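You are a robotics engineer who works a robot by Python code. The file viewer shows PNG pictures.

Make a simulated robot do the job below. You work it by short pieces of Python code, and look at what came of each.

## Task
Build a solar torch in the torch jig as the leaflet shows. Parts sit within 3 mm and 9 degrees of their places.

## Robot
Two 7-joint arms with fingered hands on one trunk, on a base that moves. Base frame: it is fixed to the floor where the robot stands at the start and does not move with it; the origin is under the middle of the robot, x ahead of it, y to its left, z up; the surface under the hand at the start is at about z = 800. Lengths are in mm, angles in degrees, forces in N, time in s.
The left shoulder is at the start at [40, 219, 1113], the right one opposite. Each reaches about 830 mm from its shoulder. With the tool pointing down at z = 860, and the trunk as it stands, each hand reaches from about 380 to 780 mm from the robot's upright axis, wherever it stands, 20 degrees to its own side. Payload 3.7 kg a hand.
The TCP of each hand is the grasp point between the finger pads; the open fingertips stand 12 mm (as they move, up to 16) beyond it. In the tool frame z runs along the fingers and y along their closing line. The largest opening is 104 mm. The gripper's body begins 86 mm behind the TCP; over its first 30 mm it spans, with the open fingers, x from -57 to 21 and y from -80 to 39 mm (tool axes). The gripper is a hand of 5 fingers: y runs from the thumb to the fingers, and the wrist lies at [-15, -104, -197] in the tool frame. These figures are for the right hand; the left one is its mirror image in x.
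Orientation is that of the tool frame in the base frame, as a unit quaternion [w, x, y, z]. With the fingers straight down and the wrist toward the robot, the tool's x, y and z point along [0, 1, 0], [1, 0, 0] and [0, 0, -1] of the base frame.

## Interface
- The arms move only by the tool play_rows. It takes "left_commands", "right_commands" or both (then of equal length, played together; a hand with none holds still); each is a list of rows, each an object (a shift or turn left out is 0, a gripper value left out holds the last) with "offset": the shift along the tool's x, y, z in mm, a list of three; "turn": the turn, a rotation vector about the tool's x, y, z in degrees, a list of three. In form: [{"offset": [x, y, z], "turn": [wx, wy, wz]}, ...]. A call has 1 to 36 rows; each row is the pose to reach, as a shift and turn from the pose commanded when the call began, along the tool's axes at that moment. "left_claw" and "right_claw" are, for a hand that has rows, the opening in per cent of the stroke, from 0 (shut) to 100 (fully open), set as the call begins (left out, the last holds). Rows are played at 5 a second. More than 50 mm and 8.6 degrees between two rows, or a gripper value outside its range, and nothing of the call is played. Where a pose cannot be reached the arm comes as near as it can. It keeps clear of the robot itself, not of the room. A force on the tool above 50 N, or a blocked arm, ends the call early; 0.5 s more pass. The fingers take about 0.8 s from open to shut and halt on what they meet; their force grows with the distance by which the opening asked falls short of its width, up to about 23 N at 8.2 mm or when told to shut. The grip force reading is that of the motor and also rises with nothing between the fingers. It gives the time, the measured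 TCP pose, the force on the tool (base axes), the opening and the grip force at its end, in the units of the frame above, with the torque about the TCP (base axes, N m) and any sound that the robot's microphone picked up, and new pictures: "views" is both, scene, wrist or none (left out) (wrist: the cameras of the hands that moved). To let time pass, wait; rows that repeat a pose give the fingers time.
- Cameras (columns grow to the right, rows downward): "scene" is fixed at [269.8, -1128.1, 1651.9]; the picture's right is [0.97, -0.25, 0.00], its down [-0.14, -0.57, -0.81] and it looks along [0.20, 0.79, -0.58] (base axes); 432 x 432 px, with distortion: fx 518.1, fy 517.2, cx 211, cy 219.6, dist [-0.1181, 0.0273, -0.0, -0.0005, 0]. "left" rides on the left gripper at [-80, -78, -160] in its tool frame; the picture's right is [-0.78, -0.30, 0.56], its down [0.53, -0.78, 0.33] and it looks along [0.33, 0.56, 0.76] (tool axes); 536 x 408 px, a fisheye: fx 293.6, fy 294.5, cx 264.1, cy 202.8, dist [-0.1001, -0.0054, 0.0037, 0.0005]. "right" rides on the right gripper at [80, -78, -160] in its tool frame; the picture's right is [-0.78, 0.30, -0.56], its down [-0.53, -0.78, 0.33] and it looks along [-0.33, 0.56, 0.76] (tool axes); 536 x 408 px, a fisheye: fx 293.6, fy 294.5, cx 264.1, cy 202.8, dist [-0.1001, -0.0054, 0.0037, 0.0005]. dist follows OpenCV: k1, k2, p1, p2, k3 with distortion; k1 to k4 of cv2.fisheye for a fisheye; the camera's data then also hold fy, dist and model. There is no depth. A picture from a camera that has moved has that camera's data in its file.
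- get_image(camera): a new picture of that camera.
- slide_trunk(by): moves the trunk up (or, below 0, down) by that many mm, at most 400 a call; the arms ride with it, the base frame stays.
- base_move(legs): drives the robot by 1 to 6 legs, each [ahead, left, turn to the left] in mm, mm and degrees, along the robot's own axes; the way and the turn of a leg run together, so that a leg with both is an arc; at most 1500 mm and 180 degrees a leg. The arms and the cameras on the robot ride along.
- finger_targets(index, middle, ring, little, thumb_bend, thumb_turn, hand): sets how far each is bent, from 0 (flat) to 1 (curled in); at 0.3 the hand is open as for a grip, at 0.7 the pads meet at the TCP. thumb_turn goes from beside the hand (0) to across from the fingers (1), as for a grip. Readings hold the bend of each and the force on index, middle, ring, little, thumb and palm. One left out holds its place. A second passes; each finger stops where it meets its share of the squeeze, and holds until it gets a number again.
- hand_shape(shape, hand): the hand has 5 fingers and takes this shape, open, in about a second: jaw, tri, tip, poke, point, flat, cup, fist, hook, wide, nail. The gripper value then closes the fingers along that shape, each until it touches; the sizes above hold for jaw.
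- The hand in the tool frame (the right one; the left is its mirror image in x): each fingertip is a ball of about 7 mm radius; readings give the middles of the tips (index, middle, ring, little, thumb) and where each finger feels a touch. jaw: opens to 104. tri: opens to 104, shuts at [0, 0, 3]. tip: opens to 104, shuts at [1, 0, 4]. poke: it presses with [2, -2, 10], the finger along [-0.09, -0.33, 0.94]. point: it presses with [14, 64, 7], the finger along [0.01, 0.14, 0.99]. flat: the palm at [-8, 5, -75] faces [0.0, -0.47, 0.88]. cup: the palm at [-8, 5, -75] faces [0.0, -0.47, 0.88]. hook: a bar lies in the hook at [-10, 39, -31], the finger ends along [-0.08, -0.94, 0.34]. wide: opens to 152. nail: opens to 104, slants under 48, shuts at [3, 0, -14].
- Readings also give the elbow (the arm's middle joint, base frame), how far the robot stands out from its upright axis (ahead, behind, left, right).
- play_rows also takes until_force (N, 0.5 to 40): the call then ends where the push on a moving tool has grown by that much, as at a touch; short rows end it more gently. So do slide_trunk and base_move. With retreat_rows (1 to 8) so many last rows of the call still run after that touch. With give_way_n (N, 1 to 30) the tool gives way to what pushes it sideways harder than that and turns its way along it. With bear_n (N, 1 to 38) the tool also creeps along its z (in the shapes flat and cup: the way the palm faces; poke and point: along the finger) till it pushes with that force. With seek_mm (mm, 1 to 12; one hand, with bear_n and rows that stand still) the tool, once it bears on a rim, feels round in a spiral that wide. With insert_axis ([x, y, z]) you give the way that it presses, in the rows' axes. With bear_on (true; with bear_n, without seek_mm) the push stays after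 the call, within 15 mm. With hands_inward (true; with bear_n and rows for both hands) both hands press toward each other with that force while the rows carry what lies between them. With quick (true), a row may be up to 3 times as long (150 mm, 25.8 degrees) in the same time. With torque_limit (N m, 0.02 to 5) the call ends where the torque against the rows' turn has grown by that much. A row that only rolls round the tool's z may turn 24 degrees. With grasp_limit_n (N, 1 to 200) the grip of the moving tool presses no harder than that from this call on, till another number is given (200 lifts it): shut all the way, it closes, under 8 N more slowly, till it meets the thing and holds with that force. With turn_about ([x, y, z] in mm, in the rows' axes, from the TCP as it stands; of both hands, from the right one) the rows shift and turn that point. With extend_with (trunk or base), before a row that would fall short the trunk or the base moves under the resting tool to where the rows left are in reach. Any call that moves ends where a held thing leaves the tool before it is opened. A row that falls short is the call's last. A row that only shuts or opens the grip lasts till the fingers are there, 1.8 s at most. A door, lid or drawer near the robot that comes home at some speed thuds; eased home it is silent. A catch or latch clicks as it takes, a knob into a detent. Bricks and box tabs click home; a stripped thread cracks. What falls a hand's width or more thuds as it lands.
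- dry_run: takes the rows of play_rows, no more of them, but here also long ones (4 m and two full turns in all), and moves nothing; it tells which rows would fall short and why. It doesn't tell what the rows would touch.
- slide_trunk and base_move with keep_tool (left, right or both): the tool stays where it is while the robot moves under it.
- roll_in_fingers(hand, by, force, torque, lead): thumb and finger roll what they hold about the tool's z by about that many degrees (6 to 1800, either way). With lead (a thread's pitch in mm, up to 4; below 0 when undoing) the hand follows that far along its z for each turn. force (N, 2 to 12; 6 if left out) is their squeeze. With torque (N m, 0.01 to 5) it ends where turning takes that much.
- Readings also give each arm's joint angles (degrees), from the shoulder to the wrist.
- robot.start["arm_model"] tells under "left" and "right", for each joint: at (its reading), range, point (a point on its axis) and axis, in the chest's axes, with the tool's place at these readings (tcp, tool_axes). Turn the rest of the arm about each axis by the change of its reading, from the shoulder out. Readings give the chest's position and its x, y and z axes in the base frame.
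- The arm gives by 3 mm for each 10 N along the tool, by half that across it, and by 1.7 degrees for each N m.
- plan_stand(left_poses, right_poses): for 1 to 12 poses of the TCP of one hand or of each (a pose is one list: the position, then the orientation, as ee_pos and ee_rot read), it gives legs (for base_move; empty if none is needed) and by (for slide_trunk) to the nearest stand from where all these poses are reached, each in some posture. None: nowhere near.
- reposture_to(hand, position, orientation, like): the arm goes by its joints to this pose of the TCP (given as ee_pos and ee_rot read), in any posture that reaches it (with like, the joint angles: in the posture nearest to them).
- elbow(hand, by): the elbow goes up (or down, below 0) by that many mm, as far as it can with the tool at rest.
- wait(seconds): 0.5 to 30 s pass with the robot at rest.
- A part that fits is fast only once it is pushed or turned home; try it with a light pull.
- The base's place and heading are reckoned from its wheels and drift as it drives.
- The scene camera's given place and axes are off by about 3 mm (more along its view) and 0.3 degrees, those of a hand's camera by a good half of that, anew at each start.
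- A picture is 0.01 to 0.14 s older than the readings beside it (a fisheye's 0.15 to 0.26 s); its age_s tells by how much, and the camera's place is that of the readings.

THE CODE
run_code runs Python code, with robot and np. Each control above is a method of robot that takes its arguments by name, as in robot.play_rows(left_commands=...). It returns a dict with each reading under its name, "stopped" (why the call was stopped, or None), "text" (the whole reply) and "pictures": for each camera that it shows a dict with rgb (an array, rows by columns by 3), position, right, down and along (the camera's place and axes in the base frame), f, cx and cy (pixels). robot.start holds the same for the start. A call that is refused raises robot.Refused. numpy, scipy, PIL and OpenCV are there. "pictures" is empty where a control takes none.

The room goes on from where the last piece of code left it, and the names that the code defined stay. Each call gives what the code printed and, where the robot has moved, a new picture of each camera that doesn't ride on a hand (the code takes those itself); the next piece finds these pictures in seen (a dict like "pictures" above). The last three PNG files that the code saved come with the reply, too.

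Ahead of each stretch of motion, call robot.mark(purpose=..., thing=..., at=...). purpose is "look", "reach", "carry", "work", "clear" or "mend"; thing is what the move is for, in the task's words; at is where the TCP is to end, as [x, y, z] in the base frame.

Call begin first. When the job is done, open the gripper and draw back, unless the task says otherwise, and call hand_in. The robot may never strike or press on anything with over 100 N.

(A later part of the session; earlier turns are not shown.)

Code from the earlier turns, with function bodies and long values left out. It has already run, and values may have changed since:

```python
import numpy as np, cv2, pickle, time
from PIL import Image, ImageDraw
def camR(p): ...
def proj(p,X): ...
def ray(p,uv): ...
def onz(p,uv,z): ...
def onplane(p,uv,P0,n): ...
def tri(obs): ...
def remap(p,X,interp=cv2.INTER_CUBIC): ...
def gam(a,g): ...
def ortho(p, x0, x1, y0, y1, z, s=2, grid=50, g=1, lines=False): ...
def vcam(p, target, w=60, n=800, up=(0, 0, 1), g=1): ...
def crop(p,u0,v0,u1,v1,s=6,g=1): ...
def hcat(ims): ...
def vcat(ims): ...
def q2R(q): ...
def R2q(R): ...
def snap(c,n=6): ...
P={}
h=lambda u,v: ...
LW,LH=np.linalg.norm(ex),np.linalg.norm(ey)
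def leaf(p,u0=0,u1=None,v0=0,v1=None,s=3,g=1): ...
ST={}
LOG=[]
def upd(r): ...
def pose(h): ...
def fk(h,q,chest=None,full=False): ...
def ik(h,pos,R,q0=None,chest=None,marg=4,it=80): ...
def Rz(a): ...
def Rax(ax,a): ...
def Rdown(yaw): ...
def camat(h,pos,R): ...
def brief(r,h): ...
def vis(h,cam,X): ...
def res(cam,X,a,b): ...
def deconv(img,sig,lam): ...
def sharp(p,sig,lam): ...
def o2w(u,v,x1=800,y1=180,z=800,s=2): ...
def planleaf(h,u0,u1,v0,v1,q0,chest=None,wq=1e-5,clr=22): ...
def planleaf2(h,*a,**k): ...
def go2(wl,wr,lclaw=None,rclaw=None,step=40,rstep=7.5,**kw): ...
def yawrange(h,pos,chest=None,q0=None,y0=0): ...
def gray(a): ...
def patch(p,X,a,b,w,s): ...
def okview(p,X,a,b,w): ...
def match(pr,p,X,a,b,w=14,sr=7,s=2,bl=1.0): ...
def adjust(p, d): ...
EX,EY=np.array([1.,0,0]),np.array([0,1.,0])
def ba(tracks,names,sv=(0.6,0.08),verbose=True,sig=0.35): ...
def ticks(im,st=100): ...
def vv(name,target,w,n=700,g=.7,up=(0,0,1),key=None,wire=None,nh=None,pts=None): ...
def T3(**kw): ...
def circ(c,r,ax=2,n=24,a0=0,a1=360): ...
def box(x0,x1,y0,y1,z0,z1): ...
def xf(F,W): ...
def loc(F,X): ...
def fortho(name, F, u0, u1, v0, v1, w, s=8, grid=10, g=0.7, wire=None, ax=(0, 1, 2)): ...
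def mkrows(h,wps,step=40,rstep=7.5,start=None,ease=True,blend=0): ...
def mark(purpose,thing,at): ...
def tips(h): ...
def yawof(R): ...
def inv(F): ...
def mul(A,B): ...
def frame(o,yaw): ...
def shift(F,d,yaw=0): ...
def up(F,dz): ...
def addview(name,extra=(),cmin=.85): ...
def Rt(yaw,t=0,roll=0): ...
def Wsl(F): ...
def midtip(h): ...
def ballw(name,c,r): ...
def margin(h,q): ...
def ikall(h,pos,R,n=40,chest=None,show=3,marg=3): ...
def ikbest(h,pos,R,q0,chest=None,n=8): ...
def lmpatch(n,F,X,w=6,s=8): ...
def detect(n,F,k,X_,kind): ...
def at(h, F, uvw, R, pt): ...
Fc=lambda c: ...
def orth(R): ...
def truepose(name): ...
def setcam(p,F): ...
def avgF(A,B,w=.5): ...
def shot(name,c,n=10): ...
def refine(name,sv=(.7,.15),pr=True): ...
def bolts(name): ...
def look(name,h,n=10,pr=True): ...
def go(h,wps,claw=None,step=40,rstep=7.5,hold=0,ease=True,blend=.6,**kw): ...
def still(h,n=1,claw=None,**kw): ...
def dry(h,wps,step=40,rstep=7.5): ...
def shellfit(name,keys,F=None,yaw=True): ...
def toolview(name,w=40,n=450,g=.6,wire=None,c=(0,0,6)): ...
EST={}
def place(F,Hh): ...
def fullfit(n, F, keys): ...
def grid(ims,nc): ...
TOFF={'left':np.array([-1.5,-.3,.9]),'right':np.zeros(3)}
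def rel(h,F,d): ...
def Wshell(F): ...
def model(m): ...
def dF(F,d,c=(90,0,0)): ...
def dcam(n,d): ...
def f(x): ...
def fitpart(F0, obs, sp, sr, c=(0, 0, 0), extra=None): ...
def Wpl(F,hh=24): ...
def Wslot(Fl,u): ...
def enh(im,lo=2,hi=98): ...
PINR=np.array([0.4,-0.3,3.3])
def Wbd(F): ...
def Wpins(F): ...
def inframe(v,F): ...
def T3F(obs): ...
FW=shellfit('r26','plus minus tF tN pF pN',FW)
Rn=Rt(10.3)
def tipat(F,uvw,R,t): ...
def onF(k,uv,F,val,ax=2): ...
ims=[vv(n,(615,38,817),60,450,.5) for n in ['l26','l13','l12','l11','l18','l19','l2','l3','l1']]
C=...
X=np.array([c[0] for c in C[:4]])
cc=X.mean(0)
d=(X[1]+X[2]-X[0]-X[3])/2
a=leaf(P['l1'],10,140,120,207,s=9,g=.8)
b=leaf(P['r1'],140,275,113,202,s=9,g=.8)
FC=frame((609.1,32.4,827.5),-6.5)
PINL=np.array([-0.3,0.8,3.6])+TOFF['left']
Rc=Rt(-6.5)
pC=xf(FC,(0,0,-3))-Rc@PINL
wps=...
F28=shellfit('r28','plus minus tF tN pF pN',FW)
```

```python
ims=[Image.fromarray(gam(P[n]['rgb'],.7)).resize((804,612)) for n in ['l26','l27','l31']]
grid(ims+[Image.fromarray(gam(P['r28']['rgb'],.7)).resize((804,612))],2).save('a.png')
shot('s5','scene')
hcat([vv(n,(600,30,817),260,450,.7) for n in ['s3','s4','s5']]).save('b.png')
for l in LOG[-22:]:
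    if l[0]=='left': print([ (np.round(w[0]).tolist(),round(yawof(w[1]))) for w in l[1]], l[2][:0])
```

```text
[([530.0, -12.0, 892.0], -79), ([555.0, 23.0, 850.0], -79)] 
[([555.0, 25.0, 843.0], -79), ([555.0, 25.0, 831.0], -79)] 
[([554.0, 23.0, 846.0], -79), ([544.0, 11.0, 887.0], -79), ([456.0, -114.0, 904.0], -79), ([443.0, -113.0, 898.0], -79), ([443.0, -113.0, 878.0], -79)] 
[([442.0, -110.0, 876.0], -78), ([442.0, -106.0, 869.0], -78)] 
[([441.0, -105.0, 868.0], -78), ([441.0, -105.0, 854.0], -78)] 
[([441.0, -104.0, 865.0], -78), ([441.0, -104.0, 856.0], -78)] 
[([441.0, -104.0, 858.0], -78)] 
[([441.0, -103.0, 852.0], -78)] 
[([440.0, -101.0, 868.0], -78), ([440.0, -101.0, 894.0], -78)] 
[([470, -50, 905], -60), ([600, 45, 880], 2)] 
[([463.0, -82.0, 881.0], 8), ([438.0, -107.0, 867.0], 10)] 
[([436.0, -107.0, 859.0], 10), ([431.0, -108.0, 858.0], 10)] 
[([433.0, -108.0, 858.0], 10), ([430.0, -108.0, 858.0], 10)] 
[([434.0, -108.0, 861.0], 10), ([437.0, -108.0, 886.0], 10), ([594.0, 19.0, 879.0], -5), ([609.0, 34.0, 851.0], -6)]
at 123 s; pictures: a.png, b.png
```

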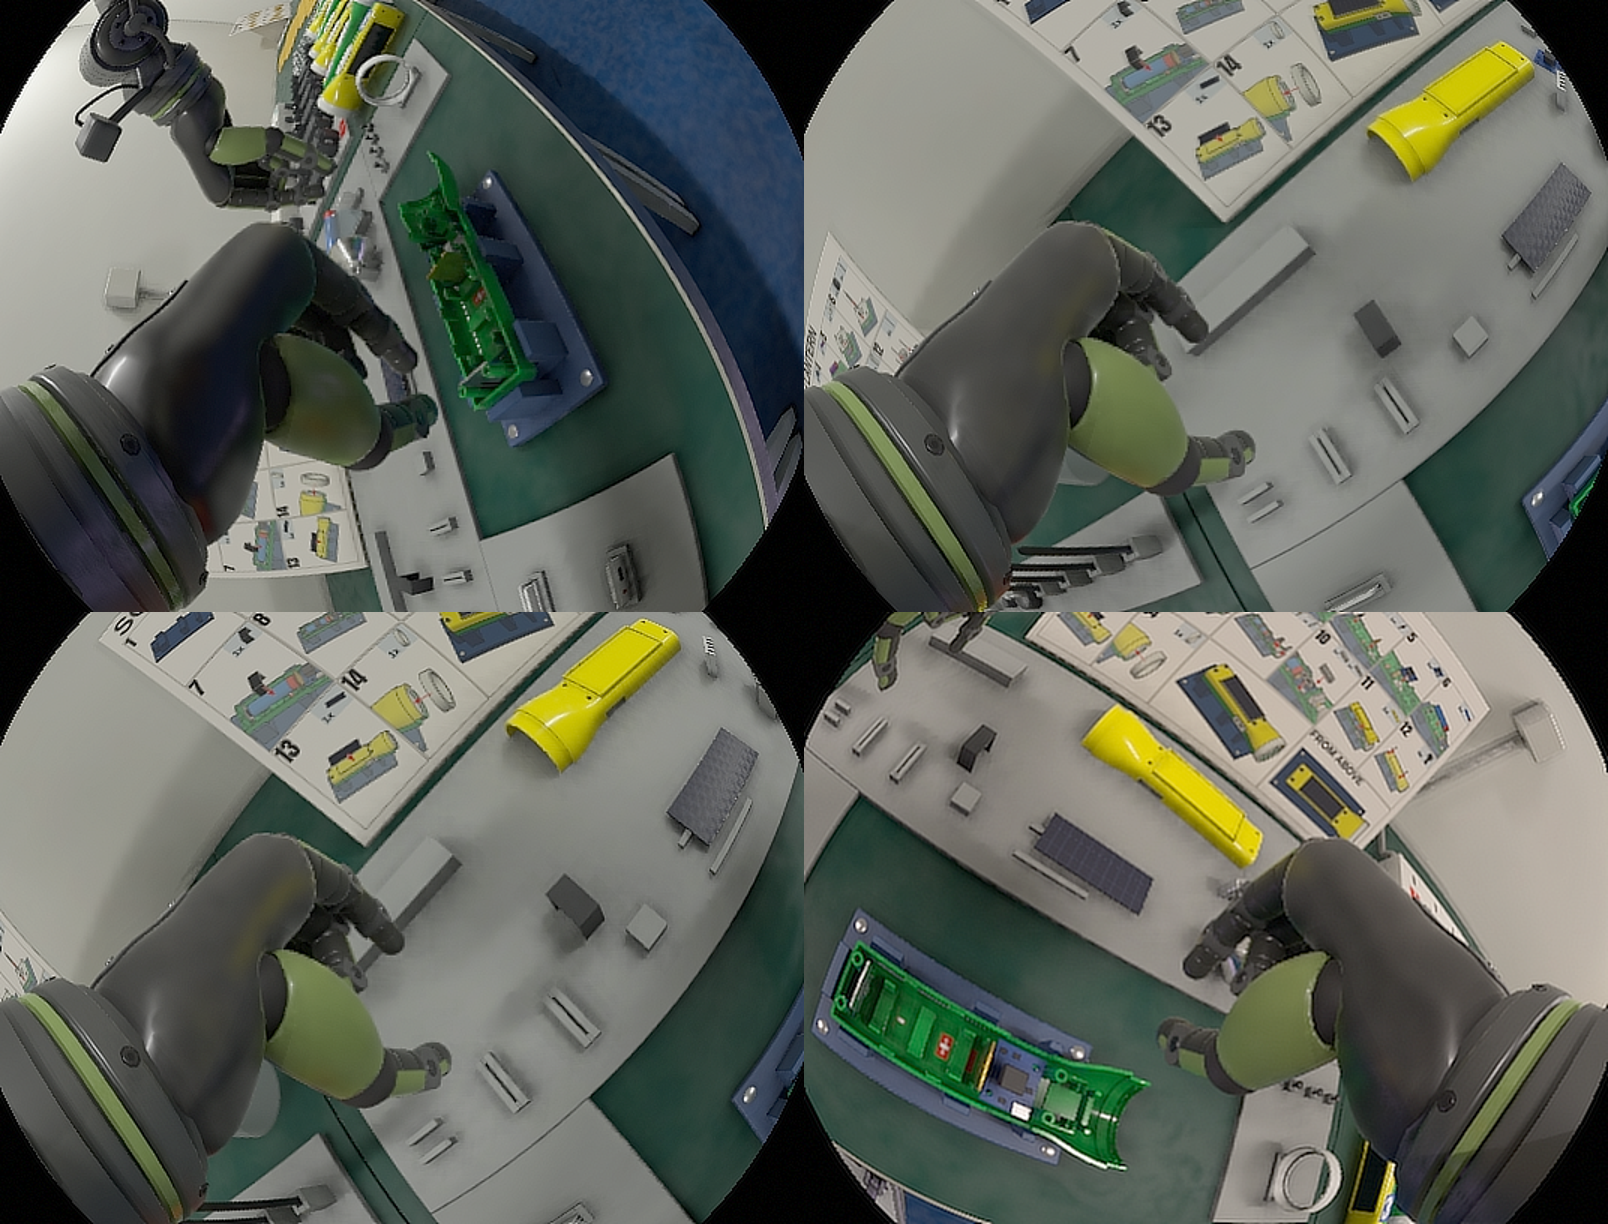

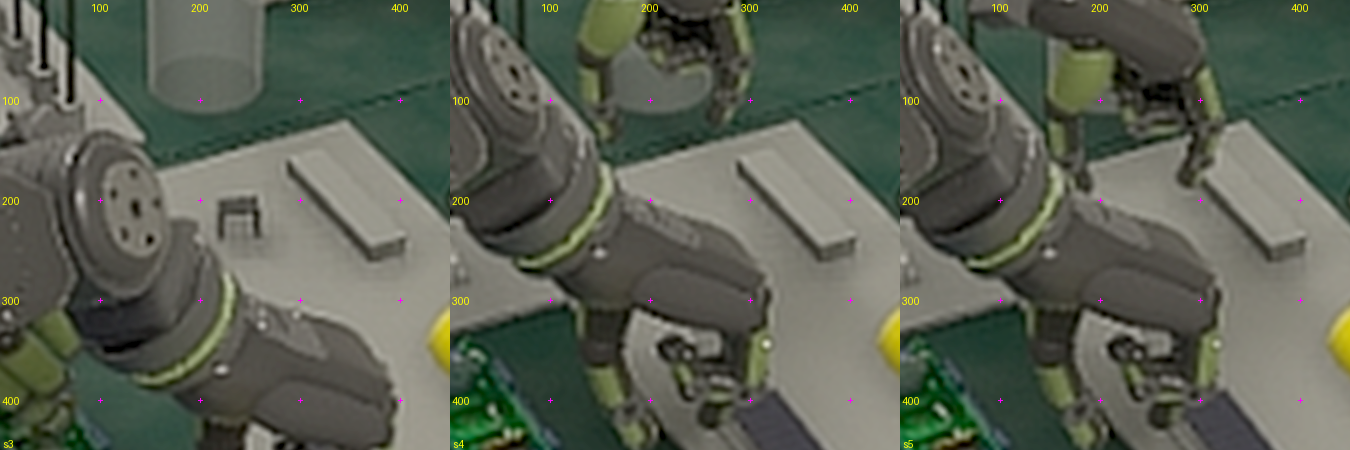

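```python
for l in LOG:
    if l[0]=='left' and np.allclose(l[1][0][0],[470,-50,905]): print(l[2][:1500])
i=[k for k,l in enumerate(LOG) if l[0]=='left' and np.allclose(l[1][0][0],[470,-50,905])][0]
for l in LOG[i-3:i+3]: print(l[0],[np.round(w[0]).tolist() for w in l[1]], l[2][:120].replace('\n',' '))
X0=onz(P['l31'],(573/1.5,(900-612)/1.5),827); print(X0)
grid([vv(n,X0-[0,0,8],60,450,.5) for n in ['l31','l27','r28','r18','r26','r19']],3).save('a.png')
```

```text
time_s: 96.7
left_ee_pos: [599.0, 45.9, 880.7]
left_ee_rot: [-0.003, 0.694, 0.72, 0.001]
left_force: [-0.1, 0.4, -0.2]
left_wrist_torque: [0.0, -0.01, -0.01]
left_finger_gap: 46.6
left_grasp_force: 0.1
left_shape: tip
left_bend: [0.52, 0.93, 0.95, 0.96, 0.53, 1.0]
left_finger forces: [0.1, 0.0, 0.0, 0.1, 0.1, 0.1]
left_fingertips: [[0.5, 29.8, 3.3], [7.5, -4.0, -47.7], [25.8, -7.1, -56.0], [35.0, -8.4, -62.3], [-0.5, -31.9, 3.3]]
left_joint angles: [74.1, 19.0, -76.3, 83.2, -139.2, 79.8, -115.3]
left_elbow: [338.0, 302.6, 1053.3]
right_ee_pos: [534.4, -304.0, 890.7]
right_ee_rot: [-0.003, 0.677, 0.736, 0.002]
right_force: [0.5, 0.2, -0.3]
right_wrist_torque: [-0.01, -0.06, 0.01]
right_finger_gap: 12.0
right_grasp_force: 0.0
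right_shape: tip
right_bend: [0.64, 0.93, 0.95, 0.96, 0.65, 1.0]
right_finger forces: [0.1, 0.0, 0.0, 0.1, 0.0, 0.0]
right_fingertips: [[1.0, 12.8, 3.5], [-8.7, -3.4, -47.7], [-25.2, -7.1, -54.5], [-36.3, -8.1, -62.3], [0.1, -12.5, 3.6]]
right_joint angles: [109.6, 61.2, -123.6, 104.1, -113.5, 43.9, -129.5]
right_elbow: [200.9, -488.4, 1178.9]
left joints allow a turn about the tool's z of: [40.0, -80.0]
trunk travel left (down, up): [-371.0, 101.0]
robot x, y, heading: [1.2, -1.1, 0.3]
stands out: [652.0, 362.0, 374.0, 566.0]
chest position: [3.2, -2.8, 1132.4]
chest axes: [[1.0, 0.0, -0.0026], [0.0, 1.0, 0.0014], [0.0026, -0.0014, 1.0]]
left [[441.0, -104.0, 858.0]] time_s: 89.4 left_ee_pos: [438.8, -100.5, 859.0] left_ee_rot: [0.081, 0.943, 0.133, 0.294] left_force: [0.4, -1.1, 0.4] 
left [[441.0, -103.0, 852.0]] time_s: 90.8 left_ee_pos: [438.7, -100.0, 854.5] left_ee_rot: [0.082, 0.943, 0.132, 0.294] left_force: [0.3, -2.5, 3.0] 
left [[440.0, -101.0, 868.0], [440.0, -101.0, 894.0]] time_s: 93.8 left_ee_pos: [441.1, -98.5, 892.4] left_ee_rot: [0.004, 0.961, 0.112, 0.254] left_force: [0.7, 0.3, 0.4] le
left [[470, -50, 905], [600, 45, 880]] time_s: 96.7 left_ee_pos: [599.0, 45.9, 880.7] left_ee_rot: [-0.003, 0.694, 0.72, 0.001] left_force: [-0.1, 0.4, -0.2] l
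right [[659.0, -300.0, 891.0], [695.0, -300.0, 871.0], [699.0, -300.0, 839.0]] time_s: 99.7 left_ee_pos: [599.7, 45.7, 881.6] left_ee_rot: [-0.002, 0.695, 0.719, 0.002] left_force: [-0.5, -0.2, 0.1] 
right [[701.0, -301.0, 828.0], [701.0, -301.0, 819.0]] time_s: 101.3 left_ee_pos: [599.7, 45.9, 881.6] left_ee_rot: [-0.002, 0.695, 0.719, 0.002] left_force: [0.5, 0.9, 0.9] l
[602.29 -52.09 827.  ]
at 123 s; pictures: a.png
```

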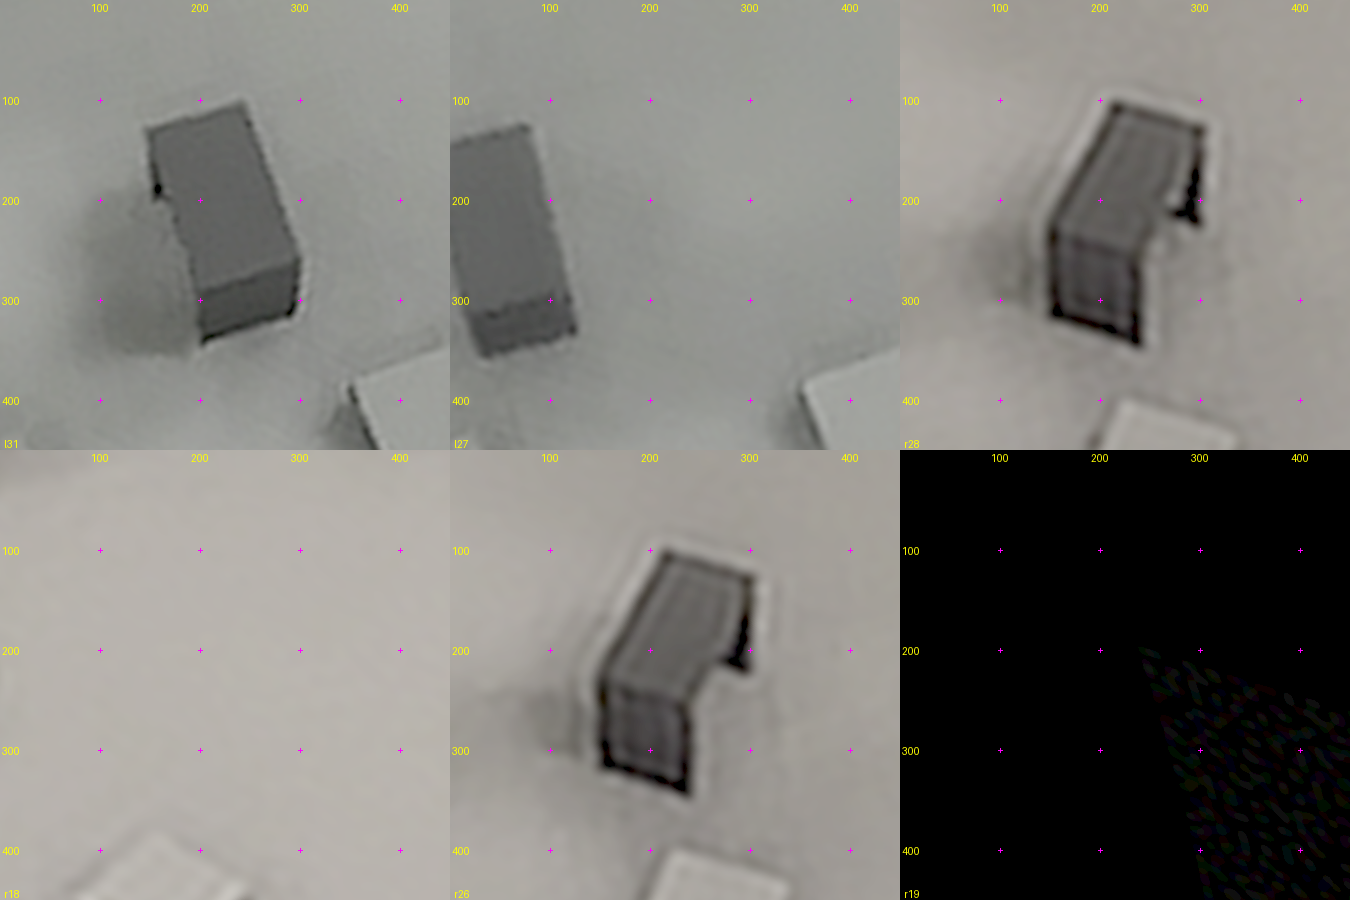

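```python
C=[T3(l31=a,r28=b) for a,b in [((146,128),(213,102)),((243,101),(306,126)),((302,257),(243,252)),((198,291),(151,228)),((296,314),(243,347)),((201,346),(151,316))]]
for c in C: print(c)
X=np.array([c[0] for c in C[:4]]); cc=X.mean(0); d=(X[1]+X[0]-X[2]-X[3])/2; print(cc,np.linalg.norm(d),np.degrees(np.arctan2(d[1],d[0])),np.linalg.norm((X[0]+X[3]-X[2]-X[1])/2))
FC=frame((cc[0],cc[1],827.5),np.degrees(np.arctan2(d[1],d[0])))
vcat([hcat([vv(n,(640,-330,817),330,650,.7) for n in ['scene0','s5']]),hcat([vv(n,(600,-100,817),330,650,.7) for n in ['scene0','s5']])]).save('a.png')
```

```text
(array([613.78, -43.57, 827.67]), [0.38, 0.37])
(array([615.39, -56.76, 828.56]), [1.24, 1.22])
(array([592.38, -60.39, 828.8 ]), [2.13, 2.11])
(array([591.23, -47.07, 826.28]), [4.48, 4.38])
(array([592.26, -60.5 , 808.68]), [2.73, 2.81])
(array([590.1 , -47.09, 808.69]), [5.18, 5.23])
[603.19 -51.95 827.83] 23.060373506002627 8.897712106593302 13.435653265305781
at 123 s; pictures: a.png
```

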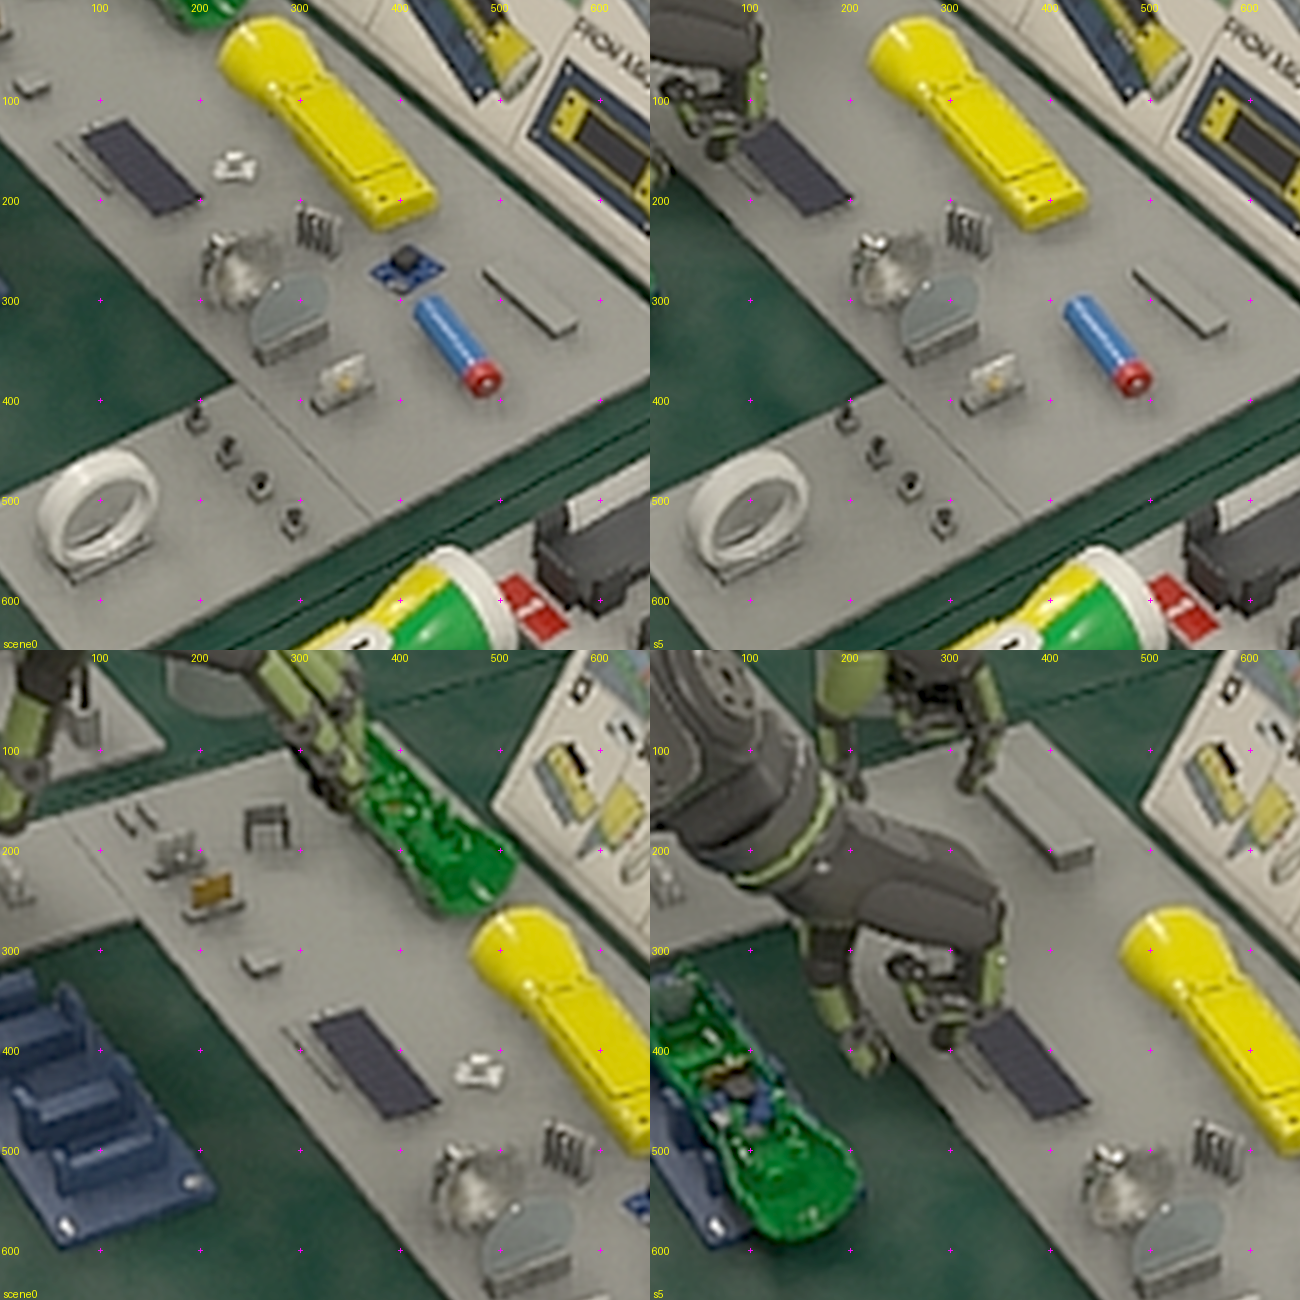

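```python
FW=F28
ims=[]
for n in P:
    if okview(P[n],np.array([700,-370,816.]),EX,EY,30) and np.linalg.norm(P[n]['position']-[700,-370,816])<420: ims.append(vv(n,(700,-370,816),100,400,.7))
print(len(ims)); grid(ims[:12],4).save('a.png')
vcat([enh(fortho(n,FW,5,90,-16,16,-1.5,s=14,grid=5,g=.6)) for n in ['r28','r26']]).save('b.png')
```

```text
11
at 123 s; pictures: a.png, b.png
```

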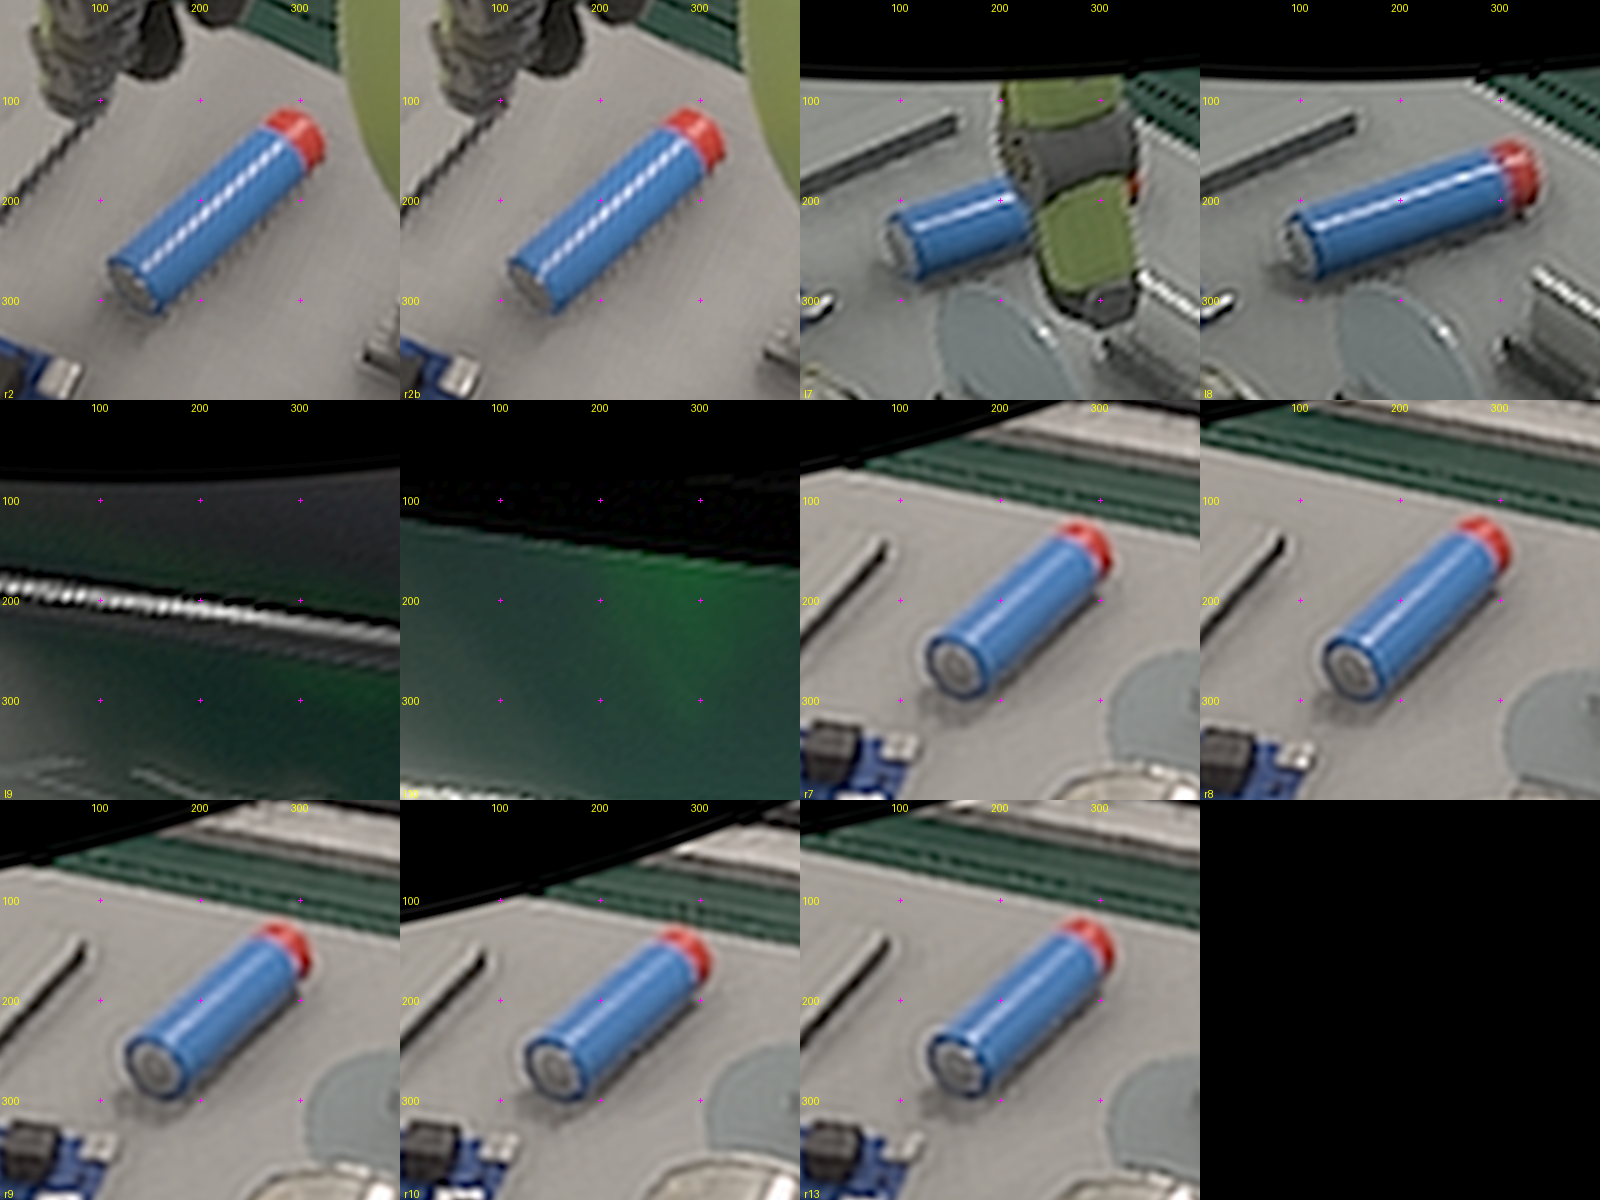

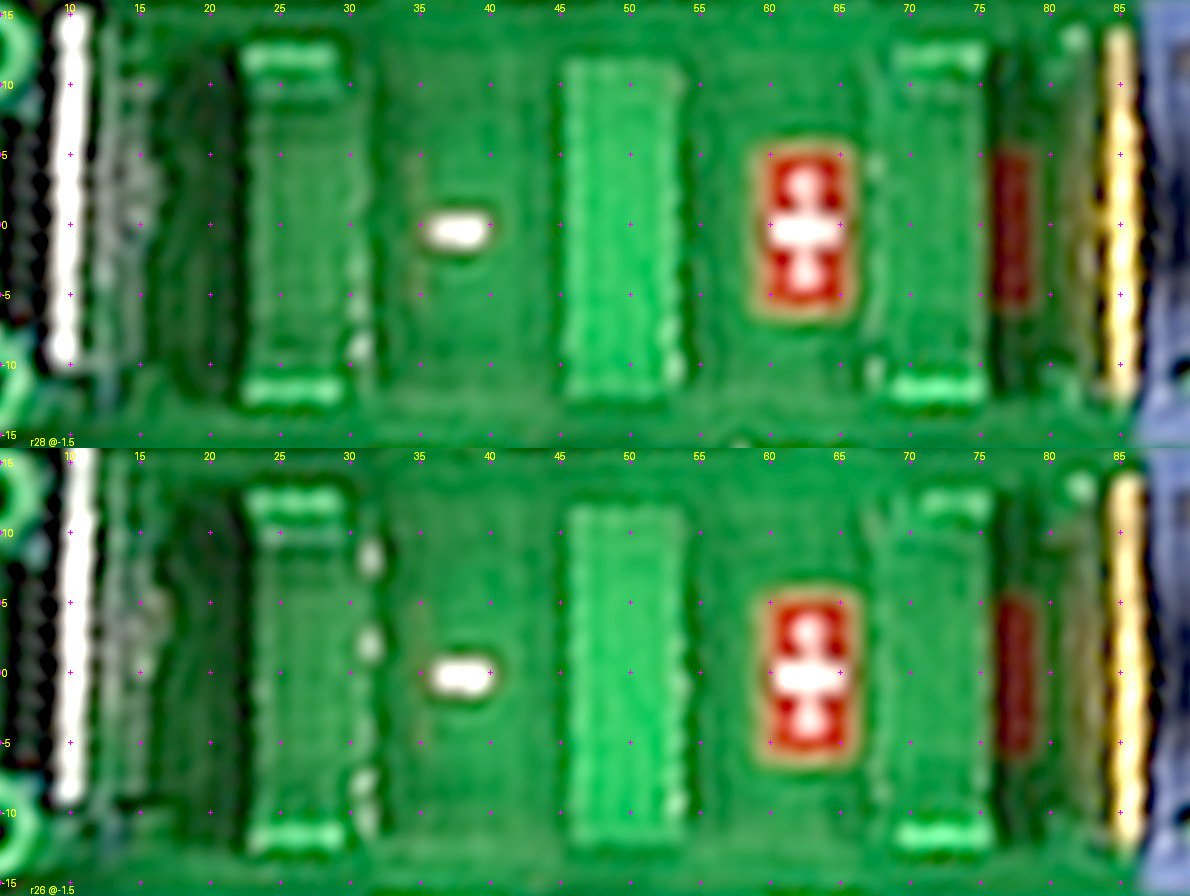

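```python
print(T3(r2b=(135,287),r7=(158,267),l8=(100,248)))
def Wcyl(F,L,r,n=4,extra=()):
    W=[circ((-L/2,0,0),r,0),circ((L/2,0,0),r,0)]+[circ((x,0,0),rr,0) for x,rr in extra]
    return xf(F,W)
e0=T3(r2b=(135,287),r7=(158,267),l8=(100,248))[0]
Fb=shift(frame((e0[0],e0[1],815.9),-89.5),(32,0,0))
print(Fb[0])
grid([vv(n,Fb[0],90,600,.7,wire=Wcyl(Fb,64,9.2)) for n in ['r2b','r7','l8','s5']],2).save('a.png')
```

```text
(array([ 692.33, -339.29,  816.92]), [3.37, 3.0, 3.18])
[ 692.61 -371.28  815.9 ]
at 123 s; pictures: a.png
```

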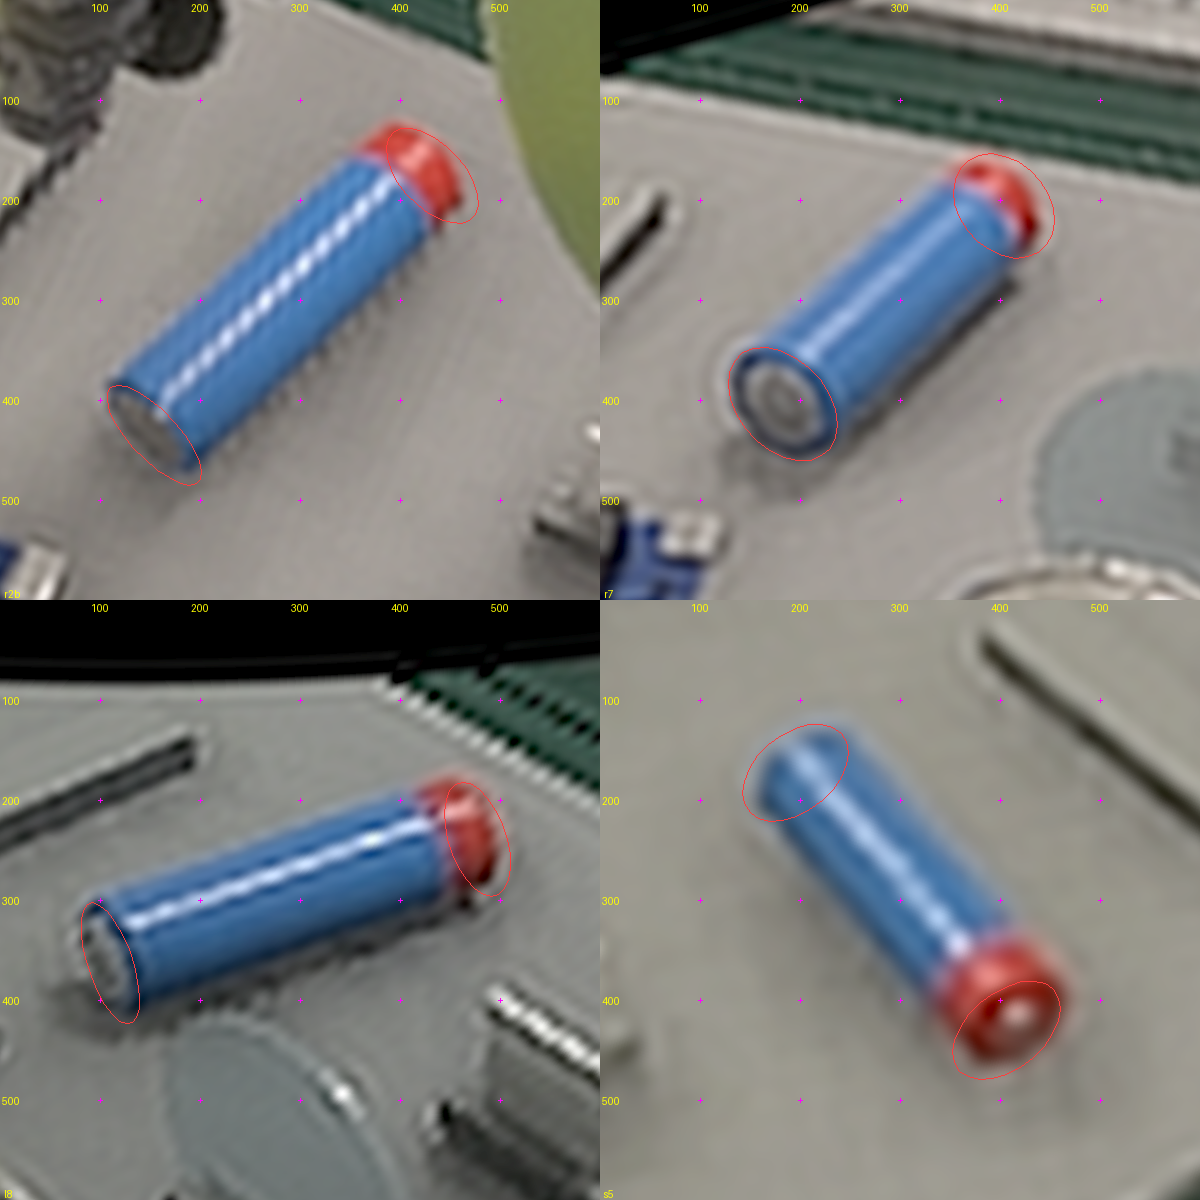

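```python
Fb=frame((693.3,-370.6,815.7),-88)
Rb=Rt(2)
pB=Fb[0]+[0,0,4.8]-Rb@PINR
wps=[(np.array([650,-335,893.]),Rt(3)),(pB+[0,0,45],Rb),(pB+[0,0,22],Rb,25)]
dry('right',wps)
mark('reach','battery',pB)
go('right',wps,claw=34,hold=1)
T=look('r29','right')
shot('l32','left'); addview('l32'); refine('l32')
hcat([vv(n,Fb[0],90,700,.7,wire=Wcyl(Fb,63,9)) for n in ['r29','l32']]).save('a.png')
```

```text
8 rows: right hand would fall short: row 7, 8 (row 7: joint 7 at its end (1 is at the shoulder); short by 7.0 mm and 0.0 degrees; another posture of the arm reaches the last pose; with extend_with the robot looks for a place from which the rows are in reach)
right fingertips at the last pose, as now bent (base frame): [[711.0, -368.0, 841.0], [690.0, -379.0, 893.0], [687.0, -395.0, 900.0], [687.0, -406.0, 907.0], [675.0, -371.0, 842.0]]
[126.0] stop=None pos=[693.3, -368.9, 847.2] F=[0.5, -0.2, 0.2] T=[0.01, -0.01, 0.01] gap=36.3 gf=0.0 ff=[0.0, 0.0, 0.0, 0.1, 0.0, 0.0]
    right joints allow a turn about the tool's z of: [70.0, 0.0]
r29 37 before 0.49 after 0.23 [ 0.08 -0.96 -0.65 -0.03  0.08  0.01]
  true [ 692.51 -369.58  847.23] bias [-0.79 -0.68  0.03] yaw 1.9 bolts 0
l32 36 before 0.42 after 0.25 [ 0.11 -0.4  -0.39  0.05 -0.1  -0.02]
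at 126 s; pictures: scene, a.png
```

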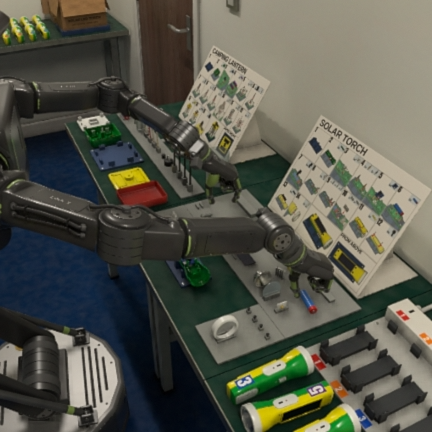

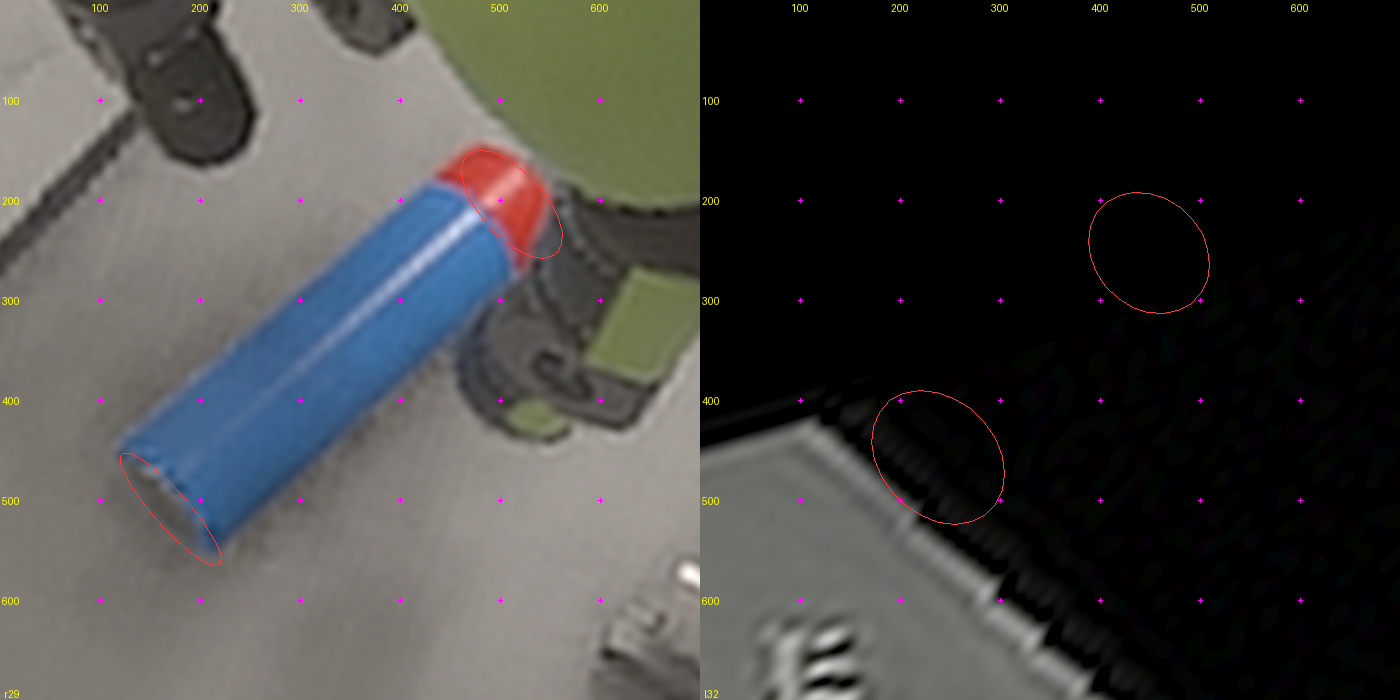

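```python
print(ST['right_joint angles'], [j['range'] for j in robot.start['arm_model']['right']['joints']] if 'joints' in robot.start['arm_model']['right'] else robot.start['arm_model']['right'].keys())
Fb=frame((694.4,-370.5,815.7),-88)
hcat([vv(n,Fb[0],90,700,.7,wire=Wcyl(Fb,63,9)+xf(Fb,[np.array([[-31.5,s*9,0],[31.5,s*9,0]]) for s in(-1,1)])) for n in ['r29','l8']]).save('a.png')
for ro in (0,-5,-10):
    Rb=Rt(2,0,ro); pB=Fb[0]+[0,0,4.8]-Rb@PINR
    dry('right',[(pB+[0,0,14],Rb,15),(pB,Rb,10)])
```

```text
[84.9, 38.9, -100.3, 46.7, -89.0, 40.5, -171.4] dict_keys(['at', 'range', 'point', 'axis', 'slides', 'tcp', 'tool_axes'])
4 rows: right hand would fall short: row 2, 3, 4 (row 2: joint 7 at its end (1 is at the shoulder); short by 7.0 mm and 0.0 degrees; another posture of the arm reaches the last pose; with extend_with the robot looks for a place from which the rows are in reach)
right fingertips at the last pose, as now bent (base frame): [[719.0, -369.0, 819.0], [691.0, -379.0, 870.0], [688.0, -395.0, 878.0], [687.0, -406.0, 885.0], [668.0, -372.0, 820.0]]
4 rows: every row is in reach
right fingertips at the last pose, as now bent (base frame): [[719.0, -369.0, 819.0], [690.0, -375.0, 870.0], [688.0, -390.0, 880.0], [687.0, -400.0, 888.0], [668.0, -372.0, 820.0]]
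5 rows: every row is in reach
right fingertips at the last pose, as now bent (base frame): [[719.0, -369.0, 819.0], [690.0, -370.0, 871.0], [688.0, -385.0, 881.0], [687.0, -394.0, 890.0], [668.0, -372.0, 820.0]]
at 126 s; pictures: scene, a.png
```

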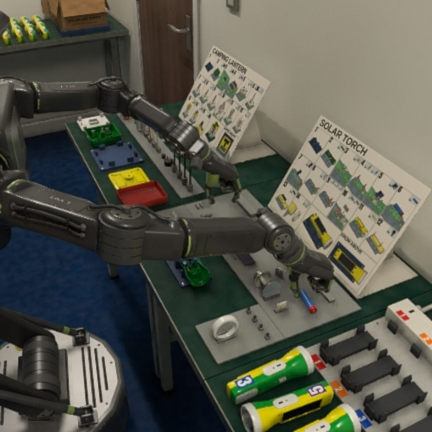

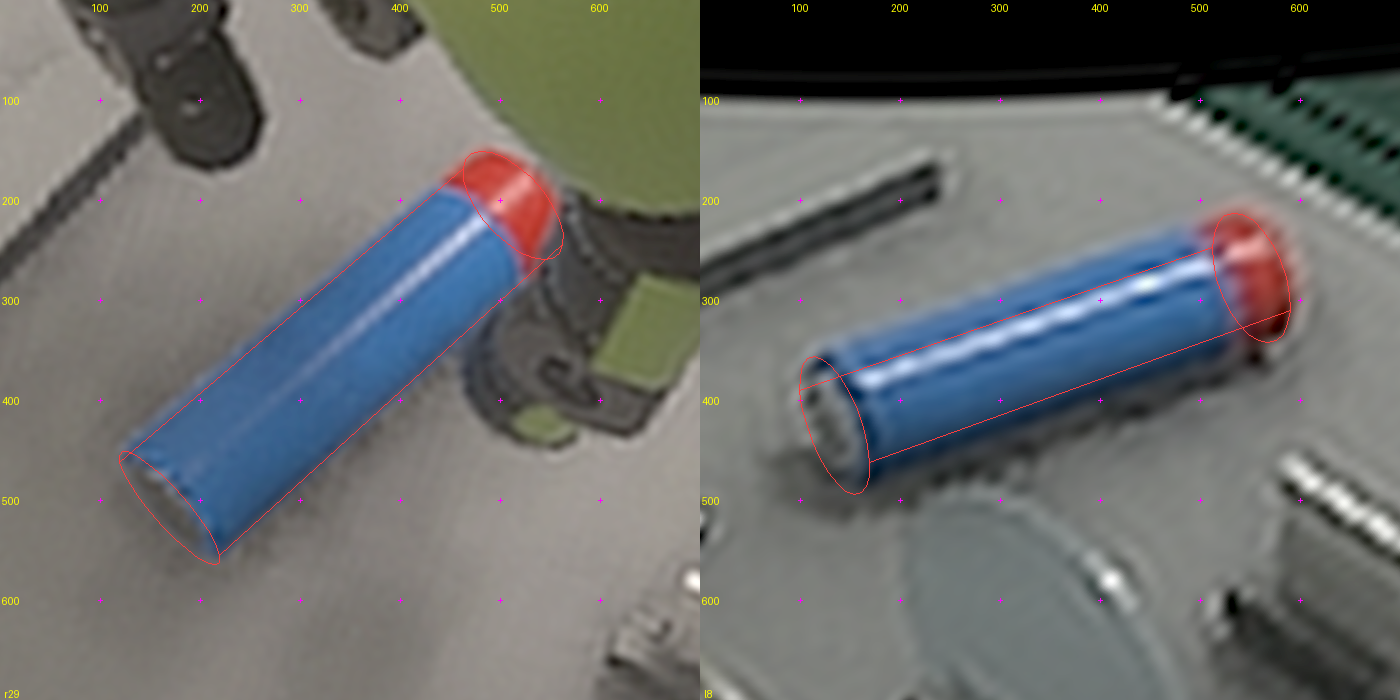

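```python
Fb=frame((694.5,-370.5,815.8),-88)
Rb=Rt(2,0,-8); pB=Fb[0]+[0,0,4.5]-Rb@PINR
go('right',[(pB+[0,0,12],Rb,15),(pB,Rb,10)],until_force=5)
still('right',2,claw=0,grasp_limit_n=7)
T=look('r30','right')
print(loc(Fb,xf(T,np.array(ST['right_fingertips'])[[0,4]])))
Wb=lambda F:Wcyl(F,63,9)+xf(F,[np.array([[-31.5,s*9,0],[31.5,s*9,0]]) for s in(-1,1)])
vv('r30',Fb[0],90,800,.7,wire=Wb(Fb)).save('a.png')
```

```text
[127.3] stop=None pos=[693.4, -370.3, 823.3] F=[-0.7, 0.0, 0.6] T=[0.0, 0.05, -0.01] gap=36.3 gf=0.1 ff=[0.1, 0.1, 0.0, 0.1, 0.0, 0.0]
    right joints allow a turn about the tool's z of: [60.0, 0.0]
[129.4] stop=None pos=[693.4, -370.1, 823.7] F=[0.7, -0.1, 0.5] T=[0.0, -0.02, 0.0] gap=12.4 gf=7.0 ff=[5.3, 0.0, 0.0, 0.0, 5.0, 0.1]
    right joints allow a turn about the tool's z of: [60.0, 0.0]
   tips [0.8, 13.2, 3.8] [0.9, -12.9, 3.6] touch [[1.1, 8.4, 5.8], None, None, None, [-0.5, -7.4, 5.0]] meanF [0.0, 0.16, 0.4]
r30 27 before 1.05 after 0.28 [-0.32 -0.69 -0.55 -0.05  0.04  0.08]
  true [ 693.98 -370.64  824.36] bias [ 0.58 -0.54  0.66] yaw 1.8 bolts 0
[[ -0.09  12.68   4.71]
 [ -0.3  -13.42   4.83]]
at 129 s; pictures: scene, a.png
```

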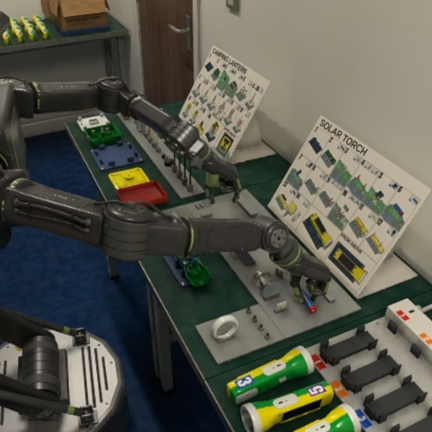

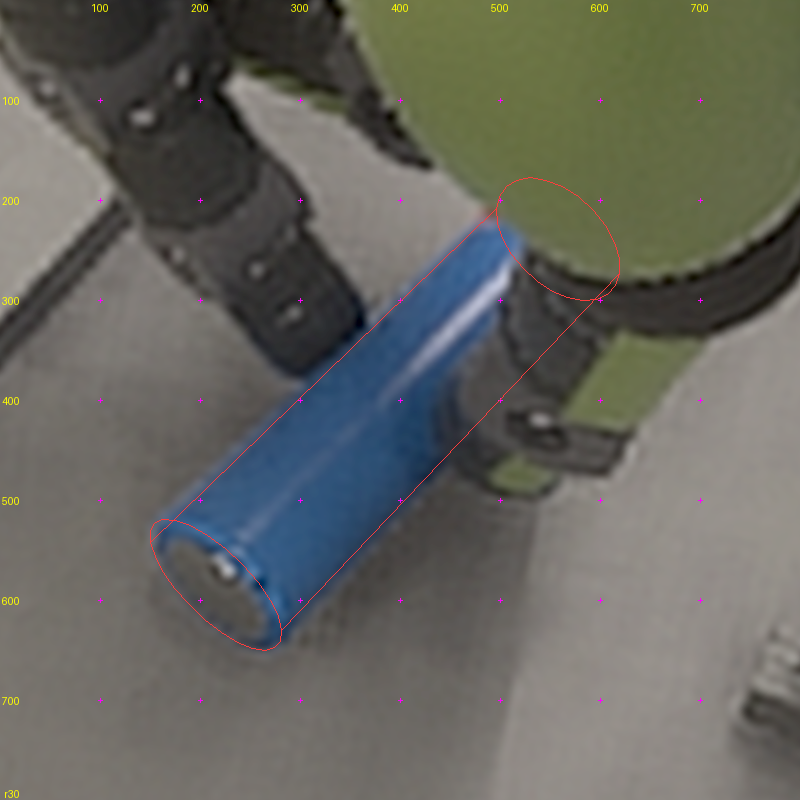

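```python
Hb=mul(inv(T),Fb)
tgt=lambda w,u=48.3,v=0:place(shift(FW,(u,v,w)),Hb)
pH,RH=tgt(24)
p0=EST['right'][0]
wps=[(p0+[0,0,18],Rb,20),(p0+[-15,12,66],Rb),(pH+[25,-25,22],RH),(pH+[0,0,8],RH,25),(pH,RH,15)]
r=dry('right',wps)
if 'every row' in r['text']:
    mark('carry','battery',tgt(-1)[0])
    go('right',wps,hold=1,blend=.5)
    T=look('r31','right')
    F31=shellfit('r31','tF tN minus',FW,yaw=False)
    Fh=mul(T,Hb); print(loc(FW,Fh[0]))
    vv('r31',xf(FW,(35,0,10)),110,1000,.7,wire=Wb(Fh)+Wshell(FW)).save('a.png')
```

```text
13 rows: every row is in reach
right fingertips at the last pose, as now bent (base frame): [[460.0, -138.0, 868.0], [445.0, -141.0, 928.0], [443.0, -157.0, 937.0], [444.0, -167.0, 945.0], [435.0, -143.0, 870.0]]
[133.0] stop=None pos=[446.2, -140.5, 873.1] F=[0.7, -1.0, -0.7] T=[0.01, 0.0, 0.01] gap=14.4 gf=7.3 ff=[4.9, 0.0, 0.0, 0.0, 4.9, 0.0]
    right joints allow a turn about the tool's z of: [300.0, -50.0]
r31 138 before 0.40 after 0.14 [-0.9   0.89  0.55  0.05  0.02 -0.09]
  true [ 448.43 -141.29  873.29] bias [ 2.23 -0.79  0.19] yaw 10.5 bolts 2
r31 shell at [-0.51 -0.8  -1.72] yaw 0.15 {'tF': [-0.2, 0.1], 'tN': [0.0, -0.1], 'minus': [0.2, -0.1]}
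[49.15  0.31 22.15]
at 133 s; pictures: scene, a.png
```

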